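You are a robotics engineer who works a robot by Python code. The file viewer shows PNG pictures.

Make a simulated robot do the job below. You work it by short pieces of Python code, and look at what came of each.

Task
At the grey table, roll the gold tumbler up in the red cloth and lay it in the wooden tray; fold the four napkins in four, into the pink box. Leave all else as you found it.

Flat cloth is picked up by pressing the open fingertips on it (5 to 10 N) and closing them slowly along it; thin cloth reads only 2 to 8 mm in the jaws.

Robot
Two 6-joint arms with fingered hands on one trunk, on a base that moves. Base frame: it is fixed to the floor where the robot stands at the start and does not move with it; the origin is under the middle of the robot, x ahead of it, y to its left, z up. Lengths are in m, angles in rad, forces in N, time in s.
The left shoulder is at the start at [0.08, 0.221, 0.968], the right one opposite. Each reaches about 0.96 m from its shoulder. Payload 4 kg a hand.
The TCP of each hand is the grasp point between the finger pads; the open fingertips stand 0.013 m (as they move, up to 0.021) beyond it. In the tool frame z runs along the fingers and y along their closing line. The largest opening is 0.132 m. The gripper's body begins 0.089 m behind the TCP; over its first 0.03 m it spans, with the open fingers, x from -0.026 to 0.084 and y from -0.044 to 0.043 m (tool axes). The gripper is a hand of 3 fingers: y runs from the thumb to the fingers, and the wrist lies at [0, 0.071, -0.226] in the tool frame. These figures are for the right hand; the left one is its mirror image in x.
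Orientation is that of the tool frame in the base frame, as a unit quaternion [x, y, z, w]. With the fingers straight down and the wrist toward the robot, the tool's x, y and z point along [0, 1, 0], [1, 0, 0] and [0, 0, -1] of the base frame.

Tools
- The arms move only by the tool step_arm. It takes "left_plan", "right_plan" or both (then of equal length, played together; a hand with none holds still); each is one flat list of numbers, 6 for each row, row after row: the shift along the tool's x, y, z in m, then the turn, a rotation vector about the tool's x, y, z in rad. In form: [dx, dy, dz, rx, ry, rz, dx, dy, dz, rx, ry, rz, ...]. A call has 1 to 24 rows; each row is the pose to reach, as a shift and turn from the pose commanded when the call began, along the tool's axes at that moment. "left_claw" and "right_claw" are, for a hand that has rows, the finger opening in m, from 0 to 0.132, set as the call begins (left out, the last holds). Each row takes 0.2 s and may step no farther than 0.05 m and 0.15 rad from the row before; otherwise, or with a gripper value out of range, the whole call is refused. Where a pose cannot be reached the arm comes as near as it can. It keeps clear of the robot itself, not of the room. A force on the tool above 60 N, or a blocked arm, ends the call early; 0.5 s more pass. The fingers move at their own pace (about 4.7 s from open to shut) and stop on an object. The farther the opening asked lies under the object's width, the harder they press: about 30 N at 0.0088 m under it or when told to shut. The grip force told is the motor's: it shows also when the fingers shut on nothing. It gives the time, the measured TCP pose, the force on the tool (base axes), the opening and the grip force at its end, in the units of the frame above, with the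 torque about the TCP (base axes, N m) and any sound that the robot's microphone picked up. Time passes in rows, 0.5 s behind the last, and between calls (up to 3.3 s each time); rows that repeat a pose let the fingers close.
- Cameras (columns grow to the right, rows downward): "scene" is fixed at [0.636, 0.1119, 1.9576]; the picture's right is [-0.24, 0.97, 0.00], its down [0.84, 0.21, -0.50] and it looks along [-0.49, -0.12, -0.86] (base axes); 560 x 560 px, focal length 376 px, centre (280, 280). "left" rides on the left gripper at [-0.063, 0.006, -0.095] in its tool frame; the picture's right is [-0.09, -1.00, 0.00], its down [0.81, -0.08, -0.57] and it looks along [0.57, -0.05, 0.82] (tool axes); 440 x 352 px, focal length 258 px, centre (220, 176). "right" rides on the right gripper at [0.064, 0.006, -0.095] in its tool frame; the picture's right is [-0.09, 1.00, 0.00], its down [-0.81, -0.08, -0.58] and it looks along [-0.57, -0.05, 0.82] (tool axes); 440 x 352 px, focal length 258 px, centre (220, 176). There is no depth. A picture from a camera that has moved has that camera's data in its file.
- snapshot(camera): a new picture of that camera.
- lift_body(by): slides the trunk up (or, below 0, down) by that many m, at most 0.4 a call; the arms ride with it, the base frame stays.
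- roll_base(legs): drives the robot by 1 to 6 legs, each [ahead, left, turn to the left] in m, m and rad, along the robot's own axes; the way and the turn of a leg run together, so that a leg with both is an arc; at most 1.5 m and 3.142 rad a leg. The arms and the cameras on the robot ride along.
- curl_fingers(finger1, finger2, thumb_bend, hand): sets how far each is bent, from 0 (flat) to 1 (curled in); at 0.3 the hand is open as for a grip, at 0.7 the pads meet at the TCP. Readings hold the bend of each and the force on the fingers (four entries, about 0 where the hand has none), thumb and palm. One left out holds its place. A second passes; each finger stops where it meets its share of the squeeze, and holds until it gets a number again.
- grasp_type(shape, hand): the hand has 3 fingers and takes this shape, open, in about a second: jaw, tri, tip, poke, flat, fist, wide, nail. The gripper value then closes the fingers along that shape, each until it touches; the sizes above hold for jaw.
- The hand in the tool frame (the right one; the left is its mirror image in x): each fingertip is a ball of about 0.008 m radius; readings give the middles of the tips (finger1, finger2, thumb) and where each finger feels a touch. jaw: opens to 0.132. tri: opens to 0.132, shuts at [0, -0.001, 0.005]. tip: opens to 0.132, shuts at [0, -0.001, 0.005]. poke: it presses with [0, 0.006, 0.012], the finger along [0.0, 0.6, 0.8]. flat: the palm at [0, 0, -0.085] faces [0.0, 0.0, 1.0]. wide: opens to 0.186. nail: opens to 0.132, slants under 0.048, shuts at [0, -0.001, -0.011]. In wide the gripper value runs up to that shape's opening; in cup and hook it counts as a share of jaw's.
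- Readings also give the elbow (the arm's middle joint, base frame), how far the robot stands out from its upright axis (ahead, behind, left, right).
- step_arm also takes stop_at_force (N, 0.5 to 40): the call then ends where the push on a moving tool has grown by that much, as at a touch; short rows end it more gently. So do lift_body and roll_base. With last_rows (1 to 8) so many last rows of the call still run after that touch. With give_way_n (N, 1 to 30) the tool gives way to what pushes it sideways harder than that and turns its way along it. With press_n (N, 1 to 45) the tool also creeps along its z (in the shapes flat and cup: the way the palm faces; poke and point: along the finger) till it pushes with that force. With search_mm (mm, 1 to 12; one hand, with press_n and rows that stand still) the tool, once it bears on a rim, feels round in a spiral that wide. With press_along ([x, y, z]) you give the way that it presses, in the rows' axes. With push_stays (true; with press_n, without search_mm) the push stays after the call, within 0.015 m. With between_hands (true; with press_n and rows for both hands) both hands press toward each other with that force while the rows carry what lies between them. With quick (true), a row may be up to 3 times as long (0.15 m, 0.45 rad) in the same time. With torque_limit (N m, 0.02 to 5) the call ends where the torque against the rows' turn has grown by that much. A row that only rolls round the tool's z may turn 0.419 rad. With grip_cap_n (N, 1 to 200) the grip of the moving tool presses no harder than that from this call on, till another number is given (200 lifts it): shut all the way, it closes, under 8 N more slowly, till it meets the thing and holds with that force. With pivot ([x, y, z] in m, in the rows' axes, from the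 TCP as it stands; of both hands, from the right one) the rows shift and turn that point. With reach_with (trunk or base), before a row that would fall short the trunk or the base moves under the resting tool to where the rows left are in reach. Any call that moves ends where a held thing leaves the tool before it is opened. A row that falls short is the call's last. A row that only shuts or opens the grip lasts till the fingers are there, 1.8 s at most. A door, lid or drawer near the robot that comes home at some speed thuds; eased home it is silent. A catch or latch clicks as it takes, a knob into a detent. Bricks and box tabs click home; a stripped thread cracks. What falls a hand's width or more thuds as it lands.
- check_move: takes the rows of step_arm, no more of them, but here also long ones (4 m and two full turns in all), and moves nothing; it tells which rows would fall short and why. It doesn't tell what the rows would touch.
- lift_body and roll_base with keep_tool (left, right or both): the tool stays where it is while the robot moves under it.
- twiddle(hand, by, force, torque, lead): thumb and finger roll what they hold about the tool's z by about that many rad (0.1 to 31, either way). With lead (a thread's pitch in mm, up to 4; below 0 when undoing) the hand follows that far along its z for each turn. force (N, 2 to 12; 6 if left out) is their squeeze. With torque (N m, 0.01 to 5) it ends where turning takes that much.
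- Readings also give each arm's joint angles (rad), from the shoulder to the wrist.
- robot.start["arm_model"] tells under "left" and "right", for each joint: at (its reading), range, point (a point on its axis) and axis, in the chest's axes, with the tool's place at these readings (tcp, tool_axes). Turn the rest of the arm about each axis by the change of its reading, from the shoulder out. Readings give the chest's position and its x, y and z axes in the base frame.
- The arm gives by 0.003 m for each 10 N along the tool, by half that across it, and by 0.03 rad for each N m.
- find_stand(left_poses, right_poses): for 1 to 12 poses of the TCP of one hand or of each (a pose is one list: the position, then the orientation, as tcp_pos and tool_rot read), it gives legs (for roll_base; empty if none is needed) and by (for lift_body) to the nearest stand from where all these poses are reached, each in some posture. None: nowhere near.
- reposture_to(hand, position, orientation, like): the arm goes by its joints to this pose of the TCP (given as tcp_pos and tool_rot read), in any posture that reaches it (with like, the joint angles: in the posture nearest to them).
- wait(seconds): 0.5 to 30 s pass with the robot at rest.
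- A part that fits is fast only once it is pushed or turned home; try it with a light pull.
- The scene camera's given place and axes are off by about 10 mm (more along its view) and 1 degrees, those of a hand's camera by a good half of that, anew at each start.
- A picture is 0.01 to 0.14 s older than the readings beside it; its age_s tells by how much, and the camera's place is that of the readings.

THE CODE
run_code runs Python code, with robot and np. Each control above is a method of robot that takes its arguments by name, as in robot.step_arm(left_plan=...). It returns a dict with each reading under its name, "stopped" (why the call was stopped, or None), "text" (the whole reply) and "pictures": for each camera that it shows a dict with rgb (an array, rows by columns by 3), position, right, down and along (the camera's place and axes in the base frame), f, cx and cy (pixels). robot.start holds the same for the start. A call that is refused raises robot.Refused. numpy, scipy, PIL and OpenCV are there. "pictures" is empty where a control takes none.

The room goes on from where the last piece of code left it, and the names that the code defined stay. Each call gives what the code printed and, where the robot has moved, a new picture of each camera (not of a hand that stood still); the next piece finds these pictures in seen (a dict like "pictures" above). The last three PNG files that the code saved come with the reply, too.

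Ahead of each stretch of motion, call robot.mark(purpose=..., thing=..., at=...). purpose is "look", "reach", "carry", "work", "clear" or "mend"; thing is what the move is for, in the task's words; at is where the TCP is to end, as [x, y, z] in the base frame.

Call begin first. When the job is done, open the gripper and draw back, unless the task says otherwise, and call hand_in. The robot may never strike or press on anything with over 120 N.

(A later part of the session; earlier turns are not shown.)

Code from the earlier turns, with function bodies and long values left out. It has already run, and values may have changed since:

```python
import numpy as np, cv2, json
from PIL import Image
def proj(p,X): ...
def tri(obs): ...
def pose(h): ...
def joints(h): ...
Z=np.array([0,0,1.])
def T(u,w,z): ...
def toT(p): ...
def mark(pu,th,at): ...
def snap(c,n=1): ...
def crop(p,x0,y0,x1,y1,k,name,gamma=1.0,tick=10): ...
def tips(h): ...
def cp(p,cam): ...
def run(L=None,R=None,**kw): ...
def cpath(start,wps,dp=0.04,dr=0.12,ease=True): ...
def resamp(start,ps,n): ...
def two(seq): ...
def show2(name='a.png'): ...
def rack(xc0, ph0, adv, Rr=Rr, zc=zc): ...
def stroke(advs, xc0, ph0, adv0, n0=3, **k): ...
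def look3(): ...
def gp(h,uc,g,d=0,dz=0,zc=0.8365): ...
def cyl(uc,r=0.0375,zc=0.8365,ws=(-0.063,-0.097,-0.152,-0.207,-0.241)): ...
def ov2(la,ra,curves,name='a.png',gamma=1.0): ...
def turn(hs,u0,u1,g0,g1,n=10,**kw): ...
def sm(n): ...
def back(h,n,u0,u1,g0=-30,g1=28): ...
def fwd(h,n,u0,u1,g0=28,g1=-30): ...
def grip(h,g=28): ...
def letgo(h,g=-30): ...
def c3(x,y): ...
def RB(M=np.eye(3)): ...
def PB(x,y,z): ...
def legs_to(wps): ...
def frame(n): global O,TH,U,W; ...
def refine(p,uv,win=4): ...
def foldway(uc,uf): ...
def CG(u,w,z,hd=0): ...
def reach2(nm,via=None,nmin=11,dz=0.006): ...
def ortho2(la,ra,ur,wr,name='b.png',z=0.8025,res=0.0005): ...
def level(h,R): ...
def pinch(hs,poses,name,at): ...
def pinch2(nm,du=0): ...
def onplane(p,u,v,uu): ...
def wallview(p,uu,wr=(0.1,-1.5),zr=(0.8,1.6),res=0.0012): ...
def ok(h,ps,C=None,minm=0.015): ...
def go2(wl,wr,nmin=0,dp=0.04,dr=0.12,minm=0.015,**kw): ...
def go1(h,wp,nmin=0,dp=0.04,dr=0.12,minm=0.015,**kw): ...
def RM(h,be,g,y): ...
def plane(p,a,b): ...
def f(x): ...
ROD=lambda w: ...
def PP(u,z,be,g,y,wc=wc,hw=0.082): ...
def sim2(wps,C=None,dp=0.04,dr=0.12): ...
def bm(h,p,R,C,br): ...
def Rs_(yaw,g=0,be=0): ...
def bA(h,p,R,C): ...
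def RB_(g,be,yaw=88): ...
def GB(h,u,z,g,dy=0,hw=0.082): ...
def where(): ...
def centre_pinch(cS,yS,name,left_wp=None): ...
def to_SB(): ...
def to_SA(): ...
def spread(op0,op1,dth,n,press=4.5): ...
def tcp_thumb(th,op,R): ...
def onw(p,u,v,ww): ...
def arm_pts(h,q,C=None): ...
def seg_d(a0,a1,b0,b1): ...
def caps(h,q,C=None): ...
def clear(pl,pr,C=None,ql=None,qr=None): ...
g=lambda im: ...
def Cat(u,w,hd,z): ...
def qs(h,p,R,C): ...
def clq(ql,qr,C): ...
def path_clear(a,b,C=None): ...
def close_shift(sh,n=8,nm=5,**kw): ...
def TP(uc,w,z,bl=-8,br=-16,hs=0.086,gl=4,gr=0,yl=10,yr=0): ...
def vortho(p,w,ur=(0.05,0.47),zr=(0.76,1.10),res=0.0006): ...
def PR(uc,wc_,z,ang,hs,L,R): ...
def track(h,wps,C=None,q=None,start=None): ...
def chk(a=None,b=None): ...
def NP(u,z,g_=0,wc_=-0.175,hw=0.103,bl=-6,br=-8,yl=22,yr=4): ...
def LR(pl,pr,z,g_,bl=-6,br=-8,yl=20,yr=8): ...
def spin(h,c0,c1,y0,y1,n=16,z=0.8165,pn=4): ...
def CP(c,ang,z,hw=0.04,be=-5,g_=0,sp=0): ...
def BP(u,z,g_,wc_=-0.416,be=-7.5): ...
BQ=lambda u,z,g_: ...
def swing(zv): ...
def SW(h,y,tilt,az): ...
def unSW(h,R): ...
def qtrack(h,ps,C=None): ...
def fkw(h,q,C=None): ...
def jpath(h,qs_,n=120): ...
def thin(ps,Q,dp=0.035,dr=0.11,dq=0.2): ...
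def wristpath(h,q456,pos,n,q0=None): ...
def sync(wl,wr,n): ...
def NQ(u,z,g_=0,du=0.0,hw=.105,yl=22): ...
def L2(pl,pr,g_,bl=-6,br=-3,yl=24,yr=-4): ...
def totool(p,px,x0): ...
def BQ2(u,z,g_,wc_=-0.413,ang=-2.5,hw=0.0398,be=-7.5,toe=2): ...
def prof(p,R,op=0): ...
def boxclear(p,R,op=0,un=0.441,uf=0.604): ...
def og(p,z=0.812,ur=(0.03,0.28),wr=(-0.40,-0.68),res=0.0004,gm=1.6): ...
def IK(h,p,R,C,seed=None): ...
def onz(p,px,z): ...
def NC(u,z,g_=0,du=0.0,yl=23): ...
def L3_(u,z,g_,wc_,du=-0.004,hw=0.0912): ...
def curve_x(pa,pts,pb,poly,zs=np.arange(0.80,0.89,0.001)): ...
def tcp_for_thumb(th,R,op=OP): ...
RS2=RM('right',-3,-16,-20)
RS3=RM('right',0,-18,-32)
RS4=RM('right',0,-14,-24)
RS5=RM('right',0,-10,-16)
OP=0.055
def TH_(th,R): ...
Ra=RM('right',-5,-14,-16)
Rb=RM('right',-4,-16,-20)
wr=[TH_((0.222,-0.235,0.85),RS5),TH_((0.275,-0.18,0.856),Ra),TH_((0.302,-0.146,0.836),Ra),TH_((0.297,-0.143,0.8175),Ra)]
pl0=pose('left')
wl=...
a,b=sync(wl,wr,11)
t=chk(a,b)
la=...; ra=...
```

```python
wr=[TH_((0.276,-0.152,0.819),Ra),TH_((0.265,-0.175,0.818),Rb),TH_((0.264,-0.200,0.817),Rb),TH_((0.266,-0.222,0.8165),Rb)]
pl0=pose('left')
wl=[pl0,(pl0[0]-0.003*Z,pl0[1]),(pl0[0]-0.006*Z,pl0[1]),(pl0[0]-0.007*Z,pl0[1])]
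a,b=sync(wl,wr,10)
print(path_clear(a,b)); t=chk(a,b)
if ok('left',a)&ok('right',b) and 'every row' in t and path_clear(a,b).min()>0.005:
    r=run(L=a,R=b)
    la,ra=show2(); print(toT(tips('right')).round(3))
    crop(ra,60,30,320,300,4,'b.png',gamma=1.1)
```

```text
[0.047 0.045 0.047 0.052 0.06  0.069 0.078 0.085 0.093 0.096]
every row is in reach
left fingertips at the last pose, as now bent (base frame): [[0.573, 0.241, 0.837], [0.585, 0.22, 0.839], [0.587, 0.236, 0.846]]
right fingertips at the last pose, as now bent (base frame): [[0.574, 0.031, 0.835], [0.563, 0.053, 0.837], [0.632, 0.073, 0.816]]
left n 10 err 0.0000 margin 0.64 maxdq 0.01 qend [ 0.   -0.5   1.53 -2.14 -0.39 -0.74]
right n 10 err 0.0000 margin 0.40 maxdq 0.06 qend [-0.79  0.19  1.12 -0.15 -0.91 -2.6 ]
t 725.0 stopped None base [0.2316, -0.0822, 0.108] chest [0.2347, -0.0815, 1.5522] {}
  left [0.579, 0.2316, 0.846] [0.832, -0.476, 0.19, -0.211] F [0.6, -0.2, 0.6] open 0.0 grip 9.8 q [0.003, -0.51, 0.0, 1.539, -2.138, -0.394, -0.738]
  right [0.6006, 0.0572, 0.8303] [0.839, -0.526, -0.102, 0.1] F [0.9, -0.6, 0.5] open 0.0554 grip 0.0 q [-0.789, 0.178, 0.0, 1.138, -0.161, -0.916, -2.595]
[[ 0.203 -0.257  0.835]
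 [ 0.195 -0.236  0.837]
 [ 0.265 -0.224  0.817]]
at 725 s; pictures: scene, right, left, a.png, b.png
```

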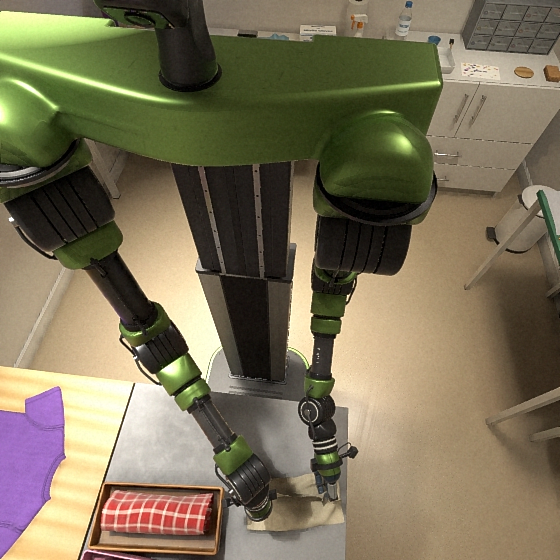

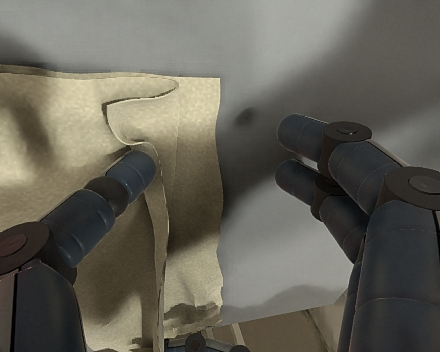

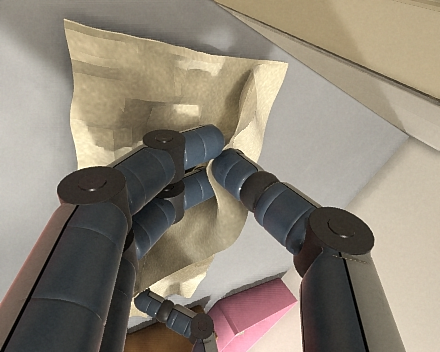

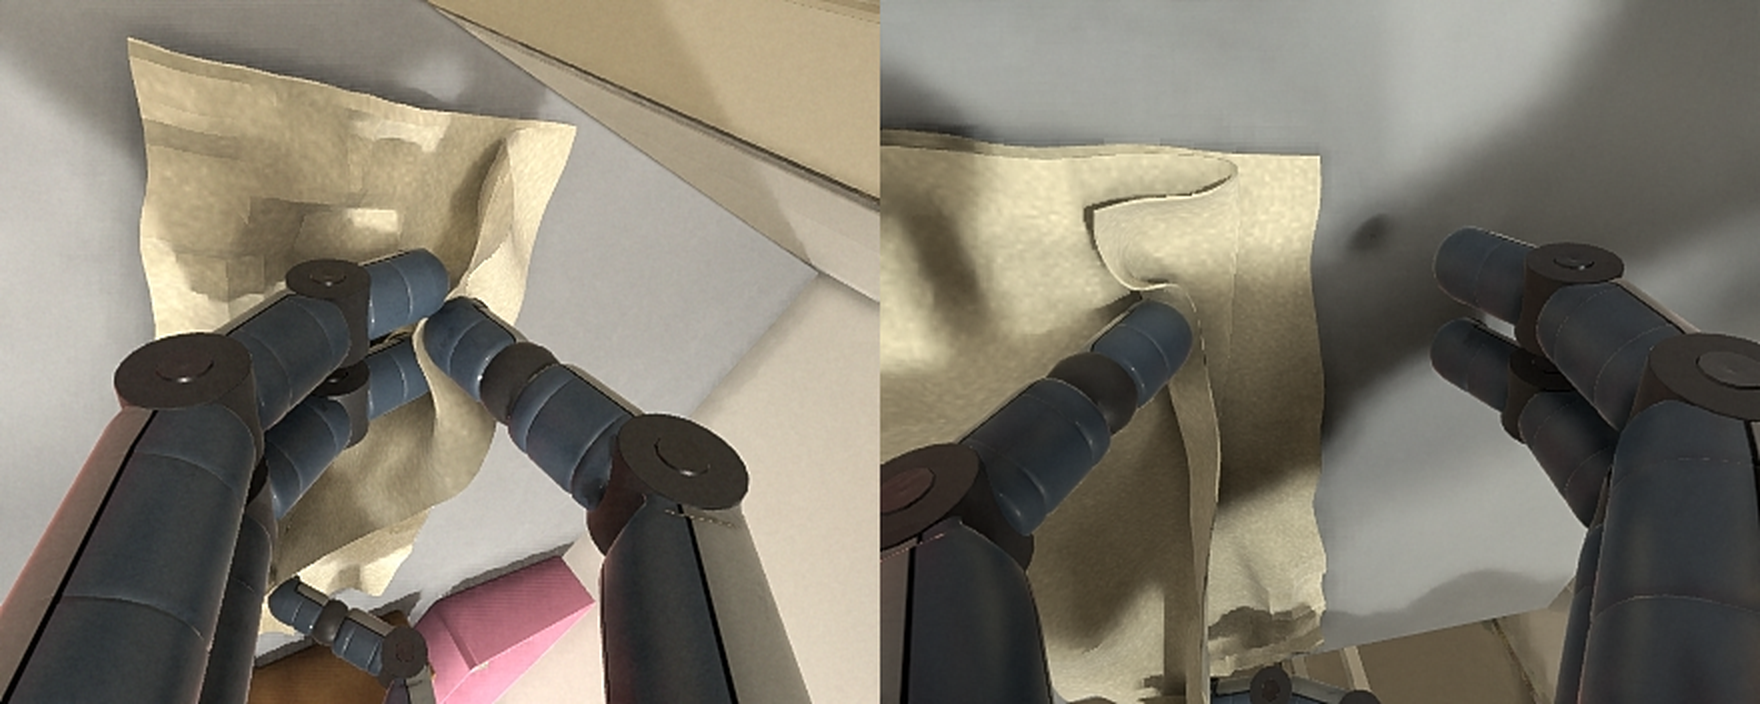

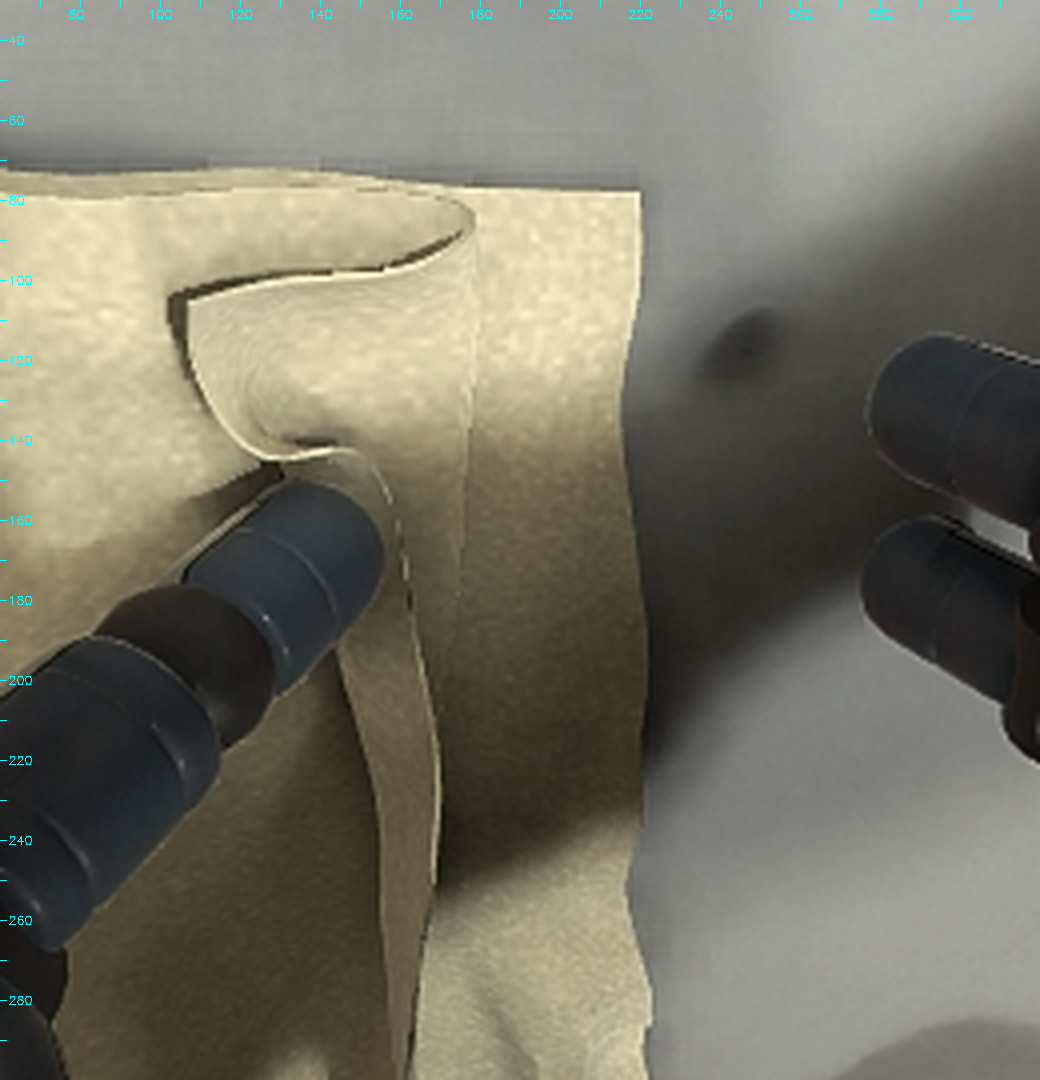

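```python
la=cp(snap('left',4),'left'); sc=cp(snap('scene',6),'scene'); ra=cp(snap('right',5),'right')
crop(la,110,190,270,345,6,'a.png',gamma=1.2); crop(sc,250,470,345,540,11,'b.png',gamma=1.0); crop(ra,90,110,220,352,5,'c.png',gamma=0.7)
```

```text
at 725 s; pictures: a.png, b.png, c.png
```

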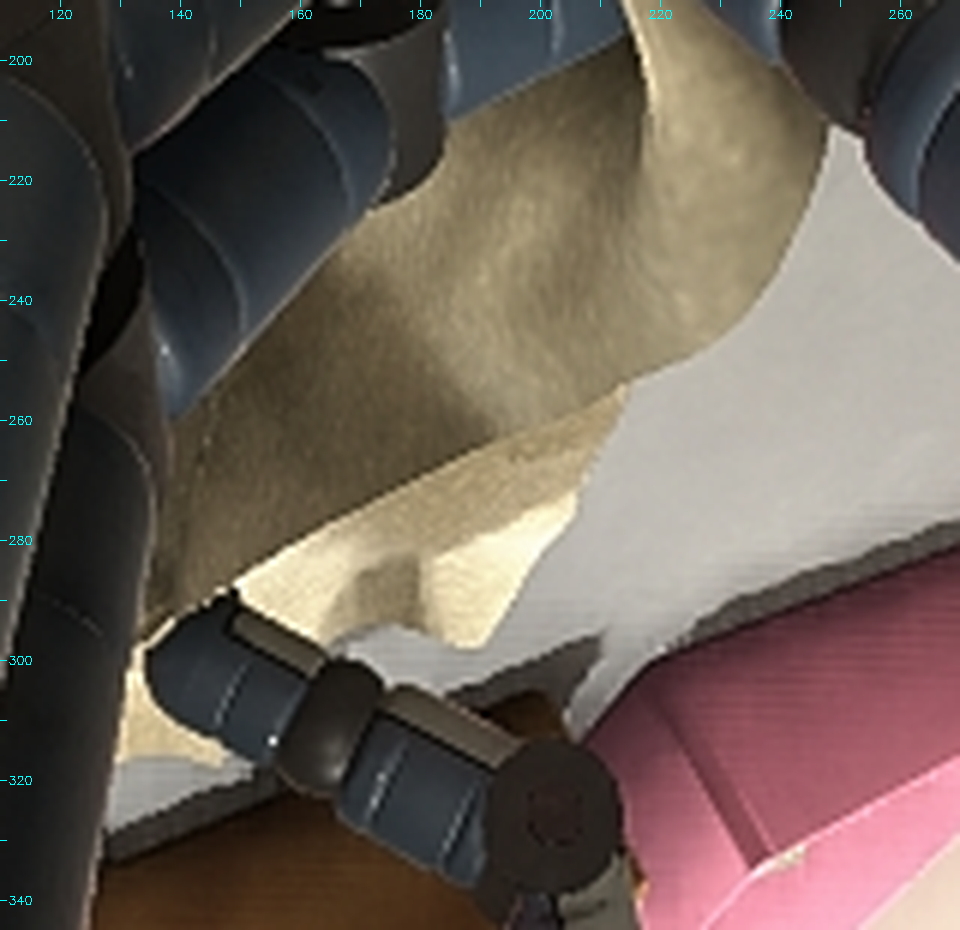

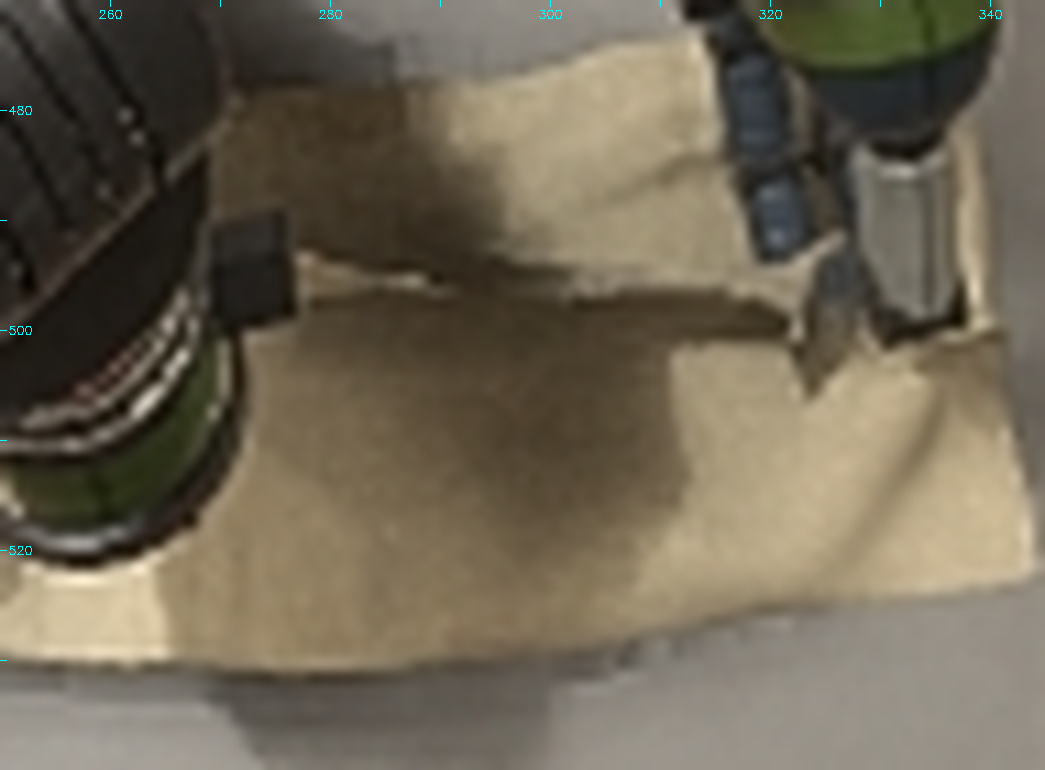

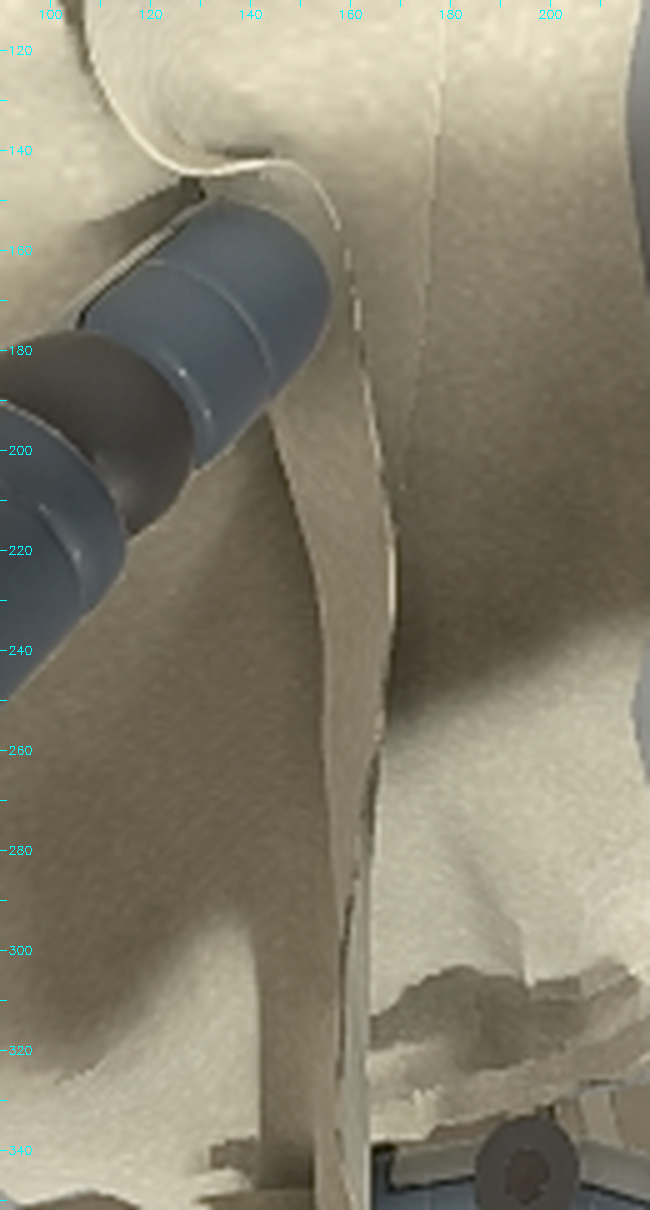

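```python
lp=[(205,258),(190,264),(175,272),(160,280),(148,287),(136,294)]
print('bright'); curve_x(la,lp,ra,[(150,143),(158,158),(165,195),(169,225),(165,260),(159,295),(158,335),(162,352)],zs=np.arange(0.80,0.89,0.0005))
print('left boundary'); curve_x(la,lp,ra,[(131,150),(144,192),(153,222),(155,260),(157,295),(153,325),(153,352)],zs=np.arange(0.80,0.89,0.0005))
for X in [T(0.255,-0.22,0.84),T(0.255,-0.22,0.825),T(0.265,-0.224,0.817)]: print(proj(la,X)[0].round(0),proj(ra,X)[0].round(0))
```

```text
bright
(205, 258) [ 0.25  -0.109  0.854] 11.3
(190, 264) [ 0.246 -0.118  0.85 ] 0.4
(175, 272) [ 0.249 -0.137  0.842] 0.6
(160, 280) [ 0.249 -0.156  0.835] 0.5
(148, 287) [ 0.248 -0.172  0.829] 0.2
(136, 294) [ 0.247 -0.19   0.823] 0.6
left boundary
(205, 258) [ 0.252 -0.111  0.853] 5.0
(190, 264) [ 0.251 -0.124  0.847] 0.5
(175, 272) [ 0.251 -0.141  0.84 ] 0.5
(160, 280) [ 0.252 -0.161  0.832] 0.5
(148, 287) [ 0.254 -0.184  0.823] 0.3
(136, 294) [ 0.265 -0.226  0.805] 5.4
[141. 332.] [164. 207.]
[135. 314.] [160. 185.]
[141. 305.] [137. 167.]
at 725 s; pictures: none, as the robot has not moved
```

```python
wr=[TH_((0.252,-0.223,0.8150),Rb),TH_((0.236,-0.224,0.8145),Rb),TH_((0.220,-0.226,0.8140),Rb),TH_((0.208,-0.228,0.8135),Rb)]
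wl=[(T(0.226,-0.058,0.843),RM('left',-7,33,26)),(T(0.218,-0.057,0.839),RM('left',-7,34,26)),(T(0.211,-0.057,0.834),RM('left',-7,35,26)),(T(0.206,-0.057,0.830),RM('left',-7,36,26))]
a,b=sync(wl,wr,9)
print(path_clear(a,b)); t=chk(a,b)
if ok('left',a)&ok('right',b) and 'every row' in t and path_clear(a,b).min()>0.005:
    r=run(L=a,R=b)
    la,ra=show2(); print(toT(tips('right')).round(3)); sc=cp(snap('scene',5),'scene'); crop(sc,230,455,350,545,9,'b.png',gamma=1.3)
```

```text
[0.093 0.091 0.09  0.089 0.088 0.087 0.086 0.085 0.085]
every row is in reach
left fingertips at the last pose, as now bent (base frame): [[0.548, 0.241, 0.821], [0.56, 0.22, 0.823], [0.561, 0.235, 0.83]]
right fingertips at the last pose, as now bent (base frame): [[0.518, 0.02, 0.832], [0.508, 0.041, 0.834], [0.576, 0.062, 0.814]]
left n 9 err 0.0000 margin 0.54 maxdq 0.04 qend [-0.05 -0.53  1.44 -2.32 -0.55 -0.54]
right n 9 err 0.0000 margin 0.41 maxdq 0.02 qend [-0.88  0.06  1.27 -0.2  -0.95 -2.49]
t 727.8 stopped None base [0.2316, -0.0822, 0.108] chest [0.2343, -0.0816, 1.5522] {}
  left [0.5539, 0.2306, 0.8295] [0.822, -0.475, 0.201, -0.242] F [1.3, 0.0, 0.8] open 0.0 grip 10.5 q [-0.038, -0.527, 0.0, 1.436, -2.346, -0.55, -0.517]
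  right [0.5454, 0.046, 0.8276] [0.839, -0.525, -0.101, 0.1] F [1.2, -0.9, -0.1] open 0.0554 grip 0.1 q [-0.885, 0.059, 0.0, 1.278, -0.202, -0.953, -2.487]
[[ 0.146 -0.262  0.832]
 [ 0.139 -0.241  0.834]
 [ 0.209 -0.228  0.814]]
at 728 s; pictures: scene, right, left, a.png, b.png
```

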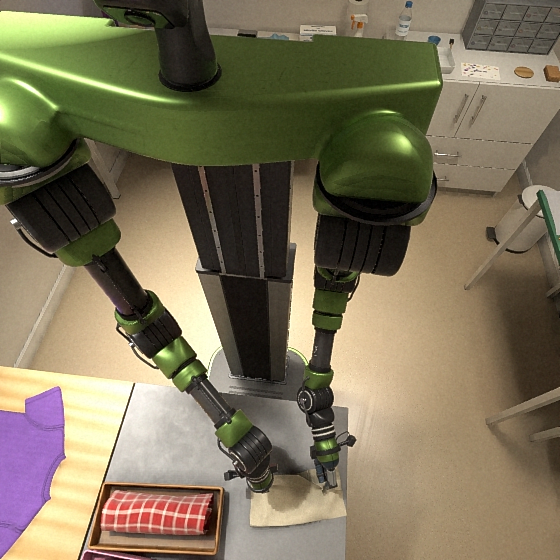

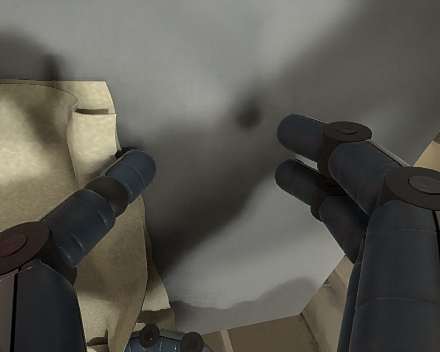

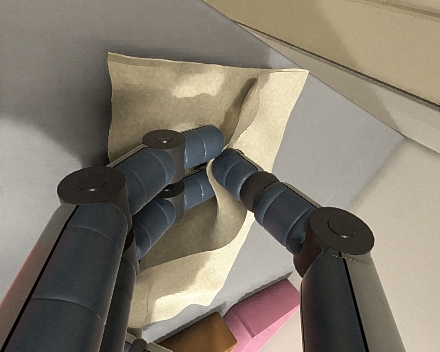

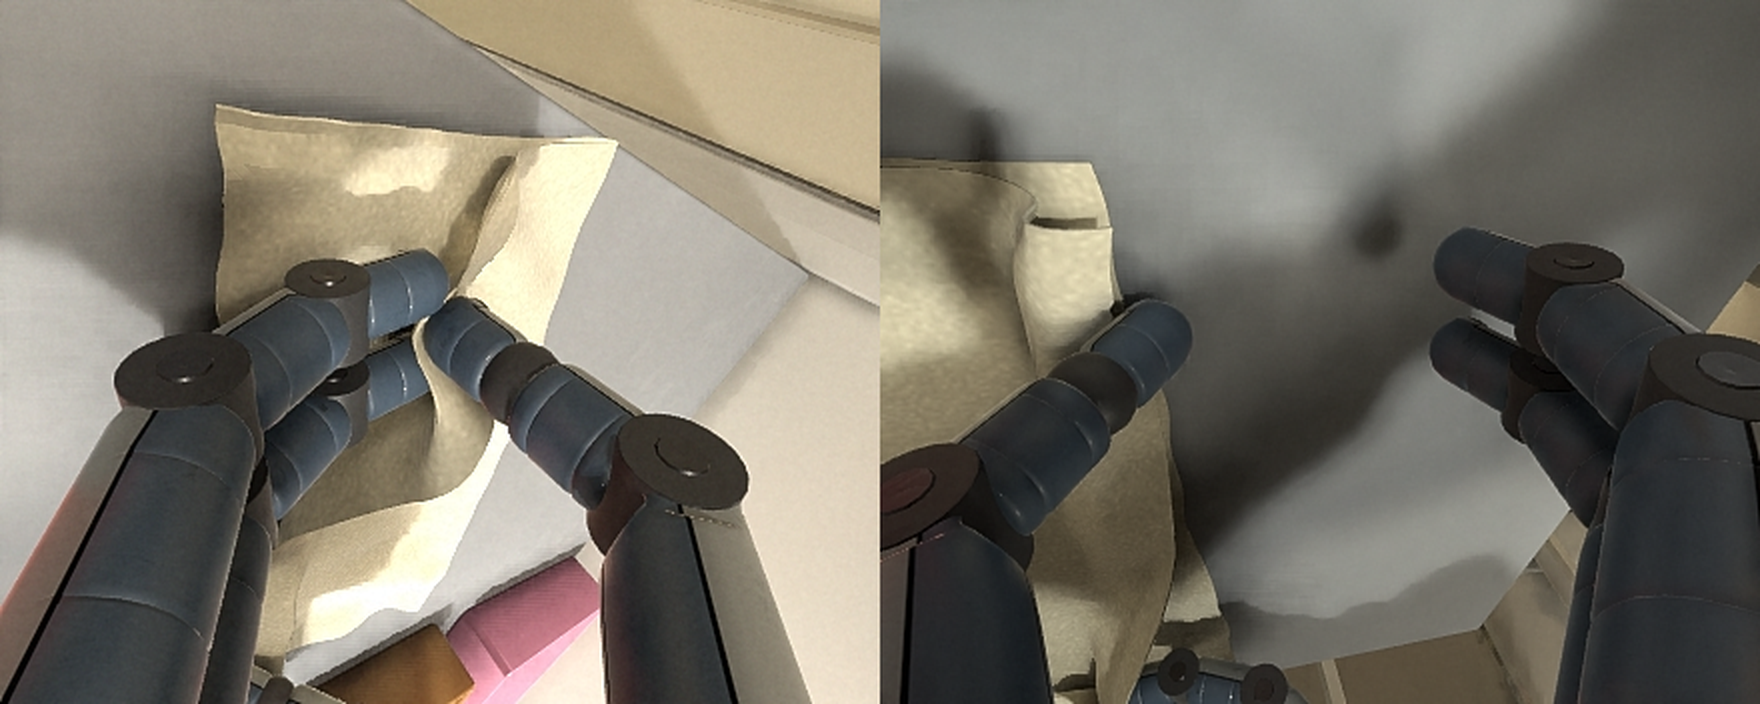

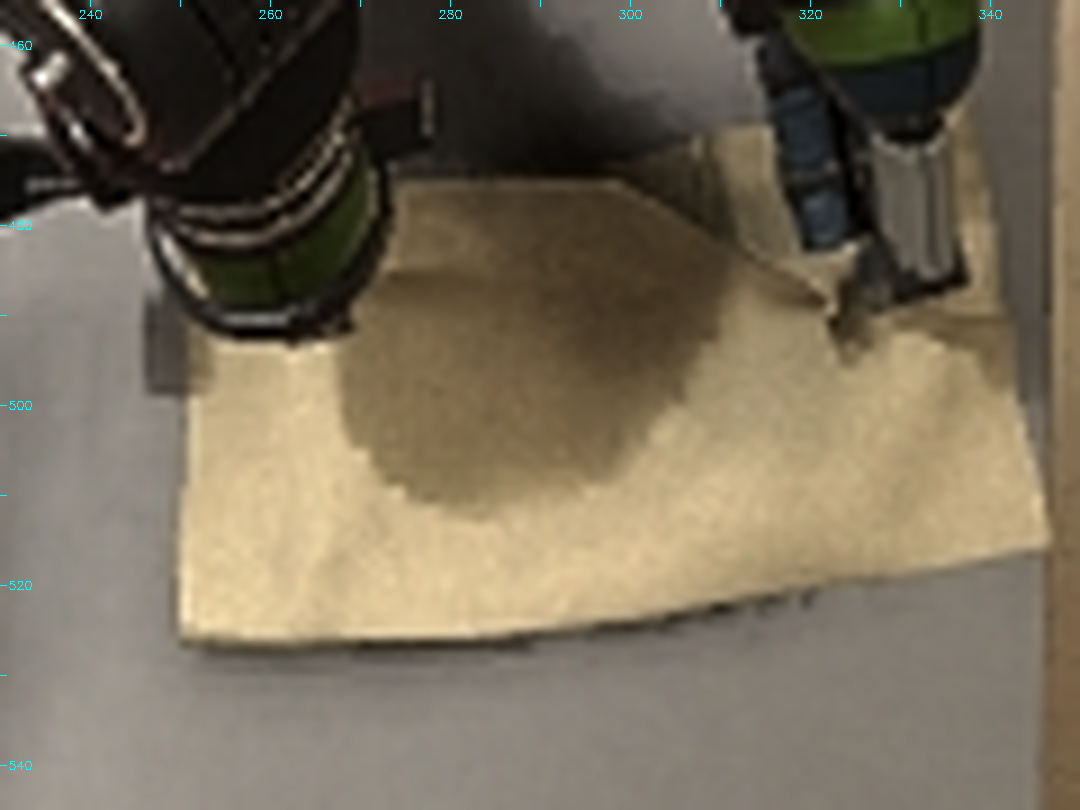

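```python
mark('clear','cream napkin',T(0.165,-0.045,0.85))
pl0=pose('left'); pr0=pose('right')
Lp=[pl0,pl0,(T(0.200,-0.055,0.829),RM('left',-6,34,27)),(T(0.190,-0.052,0.827),RM('left',-6,31,28)),(T(0.178,-0.048,0.825),RM('left',-5,28,30)),(T(0.165,-0.044,0.824),RM('left',-5,26,32)),(T(0.152,-0.041,0.825),RM('left',-5,25,34)),(T(0.145,-0.040,0.836),RM('left',-5,25,36)),(T(0.145,-0.042,0.852),RM('left',-5,24,38)),(T(0.147,-0.045,0.862),RM('left',-5,24,40))]
Rp=resamp(pr0,cpath(pr0,[(pr0[0]+0.03*Z,pr0[1]),(T(0.185,-0.31,0.92),RM('right',-10,0,0))],dp=0.02),len(Lp))
print(path_clear(Lp,Rp)); print(qtrack('left',Lp)); t=chk(Lp,Rp)
if ok('left',Lp)&ok('right',Rp) and 'every row' in t:
    r=run(L=Lp,R=Rp,left_claw=0.024,right_claw=0.04)
    la,ra=show2(); sc=cp(snap('scene',5),'scene')
    Image.fromarray(np.hstack([og(p,0.805,ur=(0.1,0.38),wr=(0.03,-0.31),res=0.0006,gm=gm) for p,gm in ((la,1.6),(sc,1.3),(ra,1.0))])).save('b.png')
```

```text
[0.089 0.091 0.092 0.103 0.113 0.126 0.14  0.151 0.155 0.148]
[[-0.03 -0.52  1.43 -2.35 -0.54 -0.51  0.  ]
 [-0.03 -0.52  1.43 -2.35 -0.54 -0.51  0.  ]
 [-0.07 -0.53  1.46 -2.17 -0.55 -0.67  0.  ]
 [-0.03 -0.55  1.5  -2.1  -0.49 -0.74  0.  ]
 [-0.04 -0.57  1.53 -1.91 -0.49 -0.91  0.  ]
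 [-0.03 -0.59  1.56 -1.82 -0.48 -0.98  0.01]
 [-0.04 -0.61  1.58 -1.75 -0.51 -1.02  0.01]
 [-0.09 -0.64  1.63 -1.65 -0.58 -1.08  0.  ]
 [-0.15 -0.66  1.7  -1.49 -0.66 -1.2   0.  ]
 [-0.23 -0.66  1.74 -1.41 -0.76 -1.24  0.  ]]
every row is in reach
left fingertips at the last pose, as now bent (base frame): [[0.484, 0.243, 0.854], [0.501, 0.226, 0.856], [0.5, 0.242, 0.861]]
right fingertips at the last pose, as now bent (base frame): [[0.528, -0.038, 0.913], [0.525, -0.014, 0.917], [0.599, -0.018, 0.916]]
left n 10 err 0.0000 margin 0.49 maxdq 0.20 qend [-0.23 -0.66  1.74 -1.41 -0.76 -1.24]
right n 10 err 0.0000 margin 0.50 maxdq 0.08 qend [-0.84 -0.28  1.85 -0.47 -1.01 -2.1 ]
t 730.3 stopped None base [0.2316, -0.0822, 0.108] chest [0.2337, -0.082, 1.5522] {}
  left [0.4932, 0.2355, 0.863] [0.905, -0.369, 0.115, -0.179] F [0.7, -0.8, 0.3] open 0.0244 grip 0.0 q [-0.246, -0.661, 0.0, 1.745, -1.408, -0.778, -1.232]
  right [0.5615, -0.0232, 0.9208] [0.743, -0.664, -0.069, -0.056] F [0.3, -0.9, -0.6] open 0.0414 grip 0.0 q [-0.836, -0.283, 0.0, 1.854, -0.466, -1.016, -2.107]
at 730 s; pictures: scene, right, left, a.png, b.png
```

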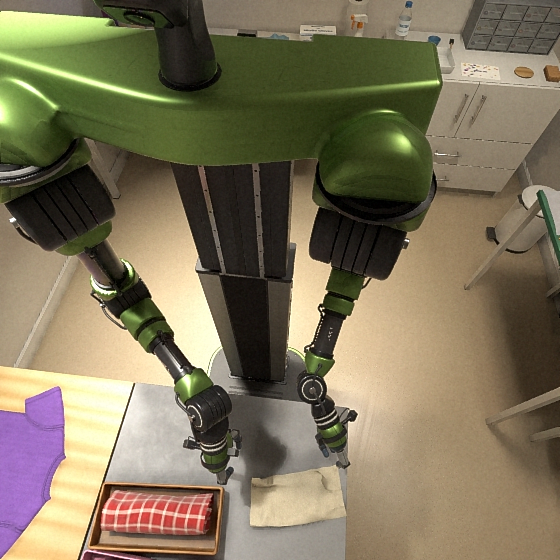

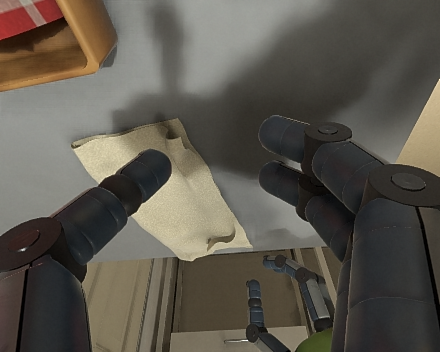

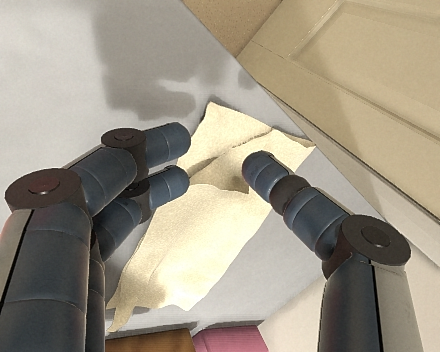

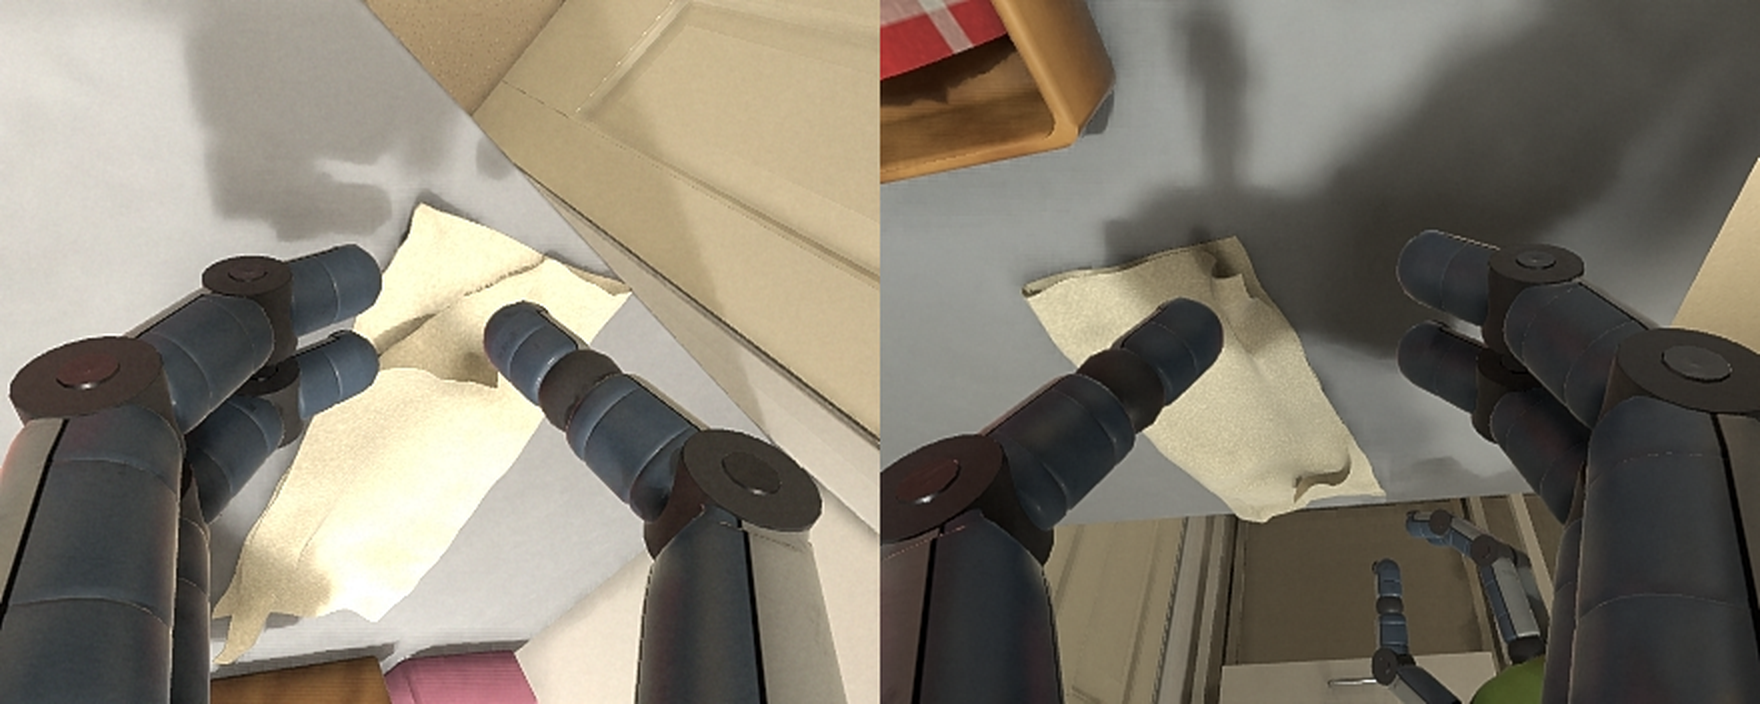

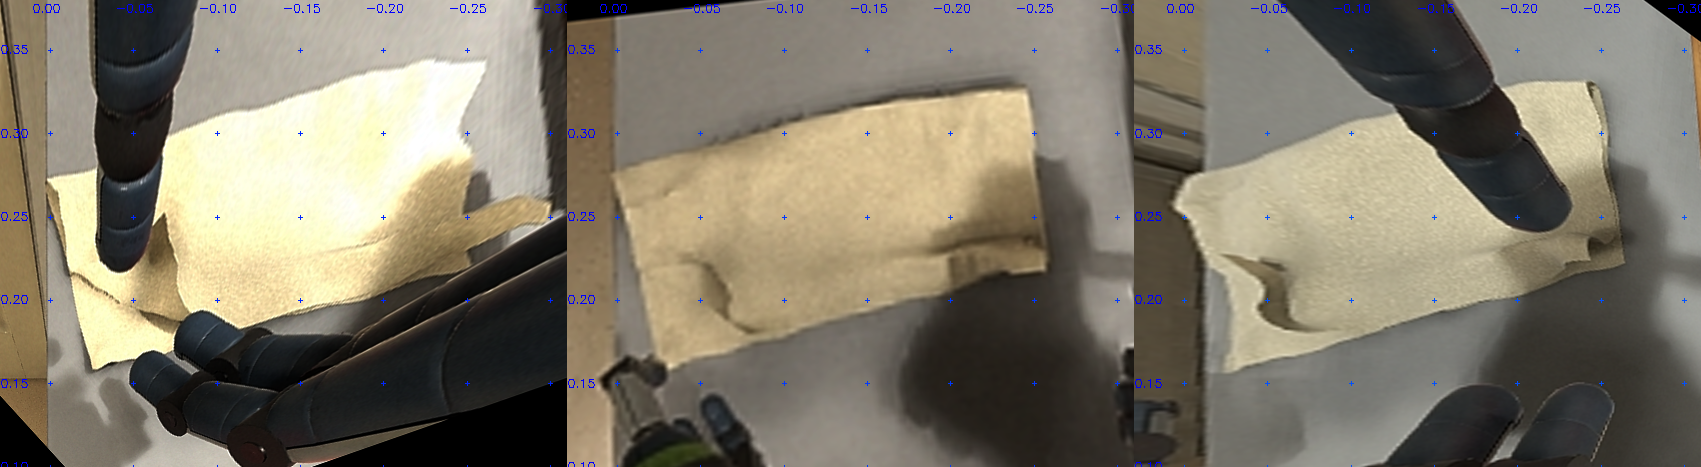

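```python
la=cp(snap('left',4),'left'); ra=cp(snap('right',4),'right'); sc=cp(snap('scene',6),'scene')
crop(la,160,90,330,230,6,'a.png',gamma=3.0); crop(ra,170,205,270,270,10,'b.png',gamma=1.4); crop(sc,300,455,355,525,14,'c.png',gamma=2.0)
```

```text
at 730 s; pictures: a.png, b.png, c.png
```

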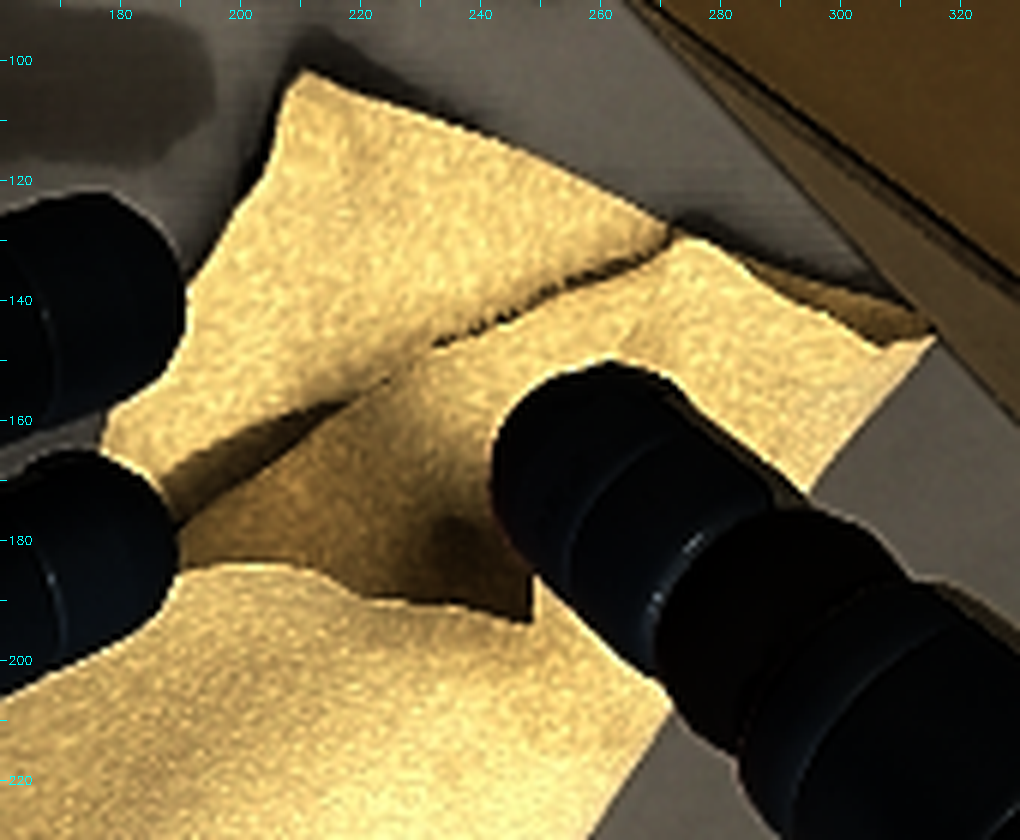

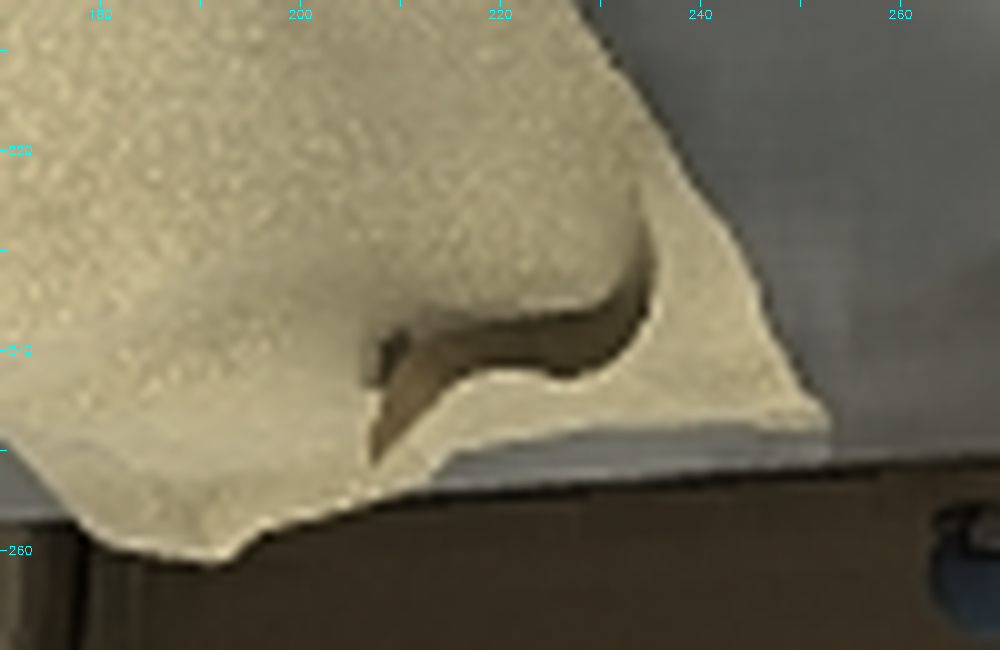

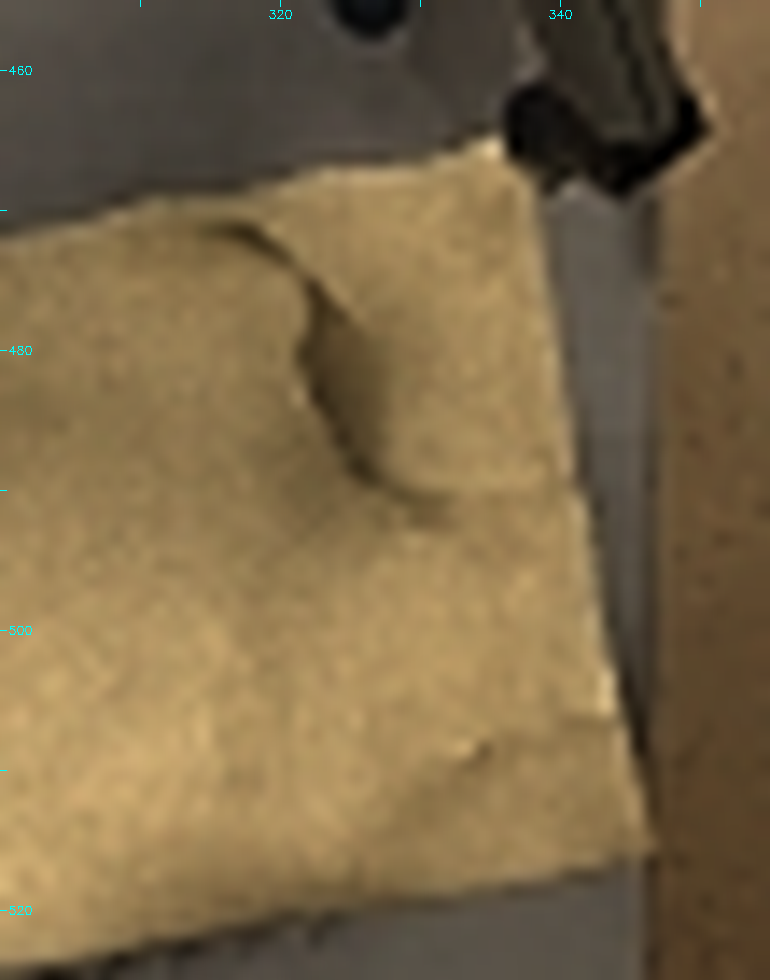

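```python
la,ra=show2()
s=snap('scene'); sc=cp(s,'scene')
Image.fromarray(s['rgb']).resize((1120,1120),Image.LANCZOS).save('b.png')
X,e=tri([(la,248,194),(ra,207.5,251)]); print(toT(X),e)
where(); print(toT(tips('left')).round(4), joints('left').round(2), joints('right').round(2))
```

```text
[ 0.2227 -0.06    0.8256] [[-1.1, -0.6], [-0.4, 0.6]]
stand [-0.1498 -0.331 ] -0.38 chest z 1.552 [[0.1465, -0.0454, 0.863], [0.1847, -0.3102, 0.9208]]
[[ 0.1267 -0.0467  0.8493]
 [ 0.1413 -0.0654  0.8509]
 [ 0.1621 -0.0329  0.8677]] [-0.25 -0.66  1.74 -1.41 -0.78 -1.23] [-0.84 -0.28  1.85 -0.47 -1.02 -2.11]
at 730 s; pictures: a.png, b.png
```

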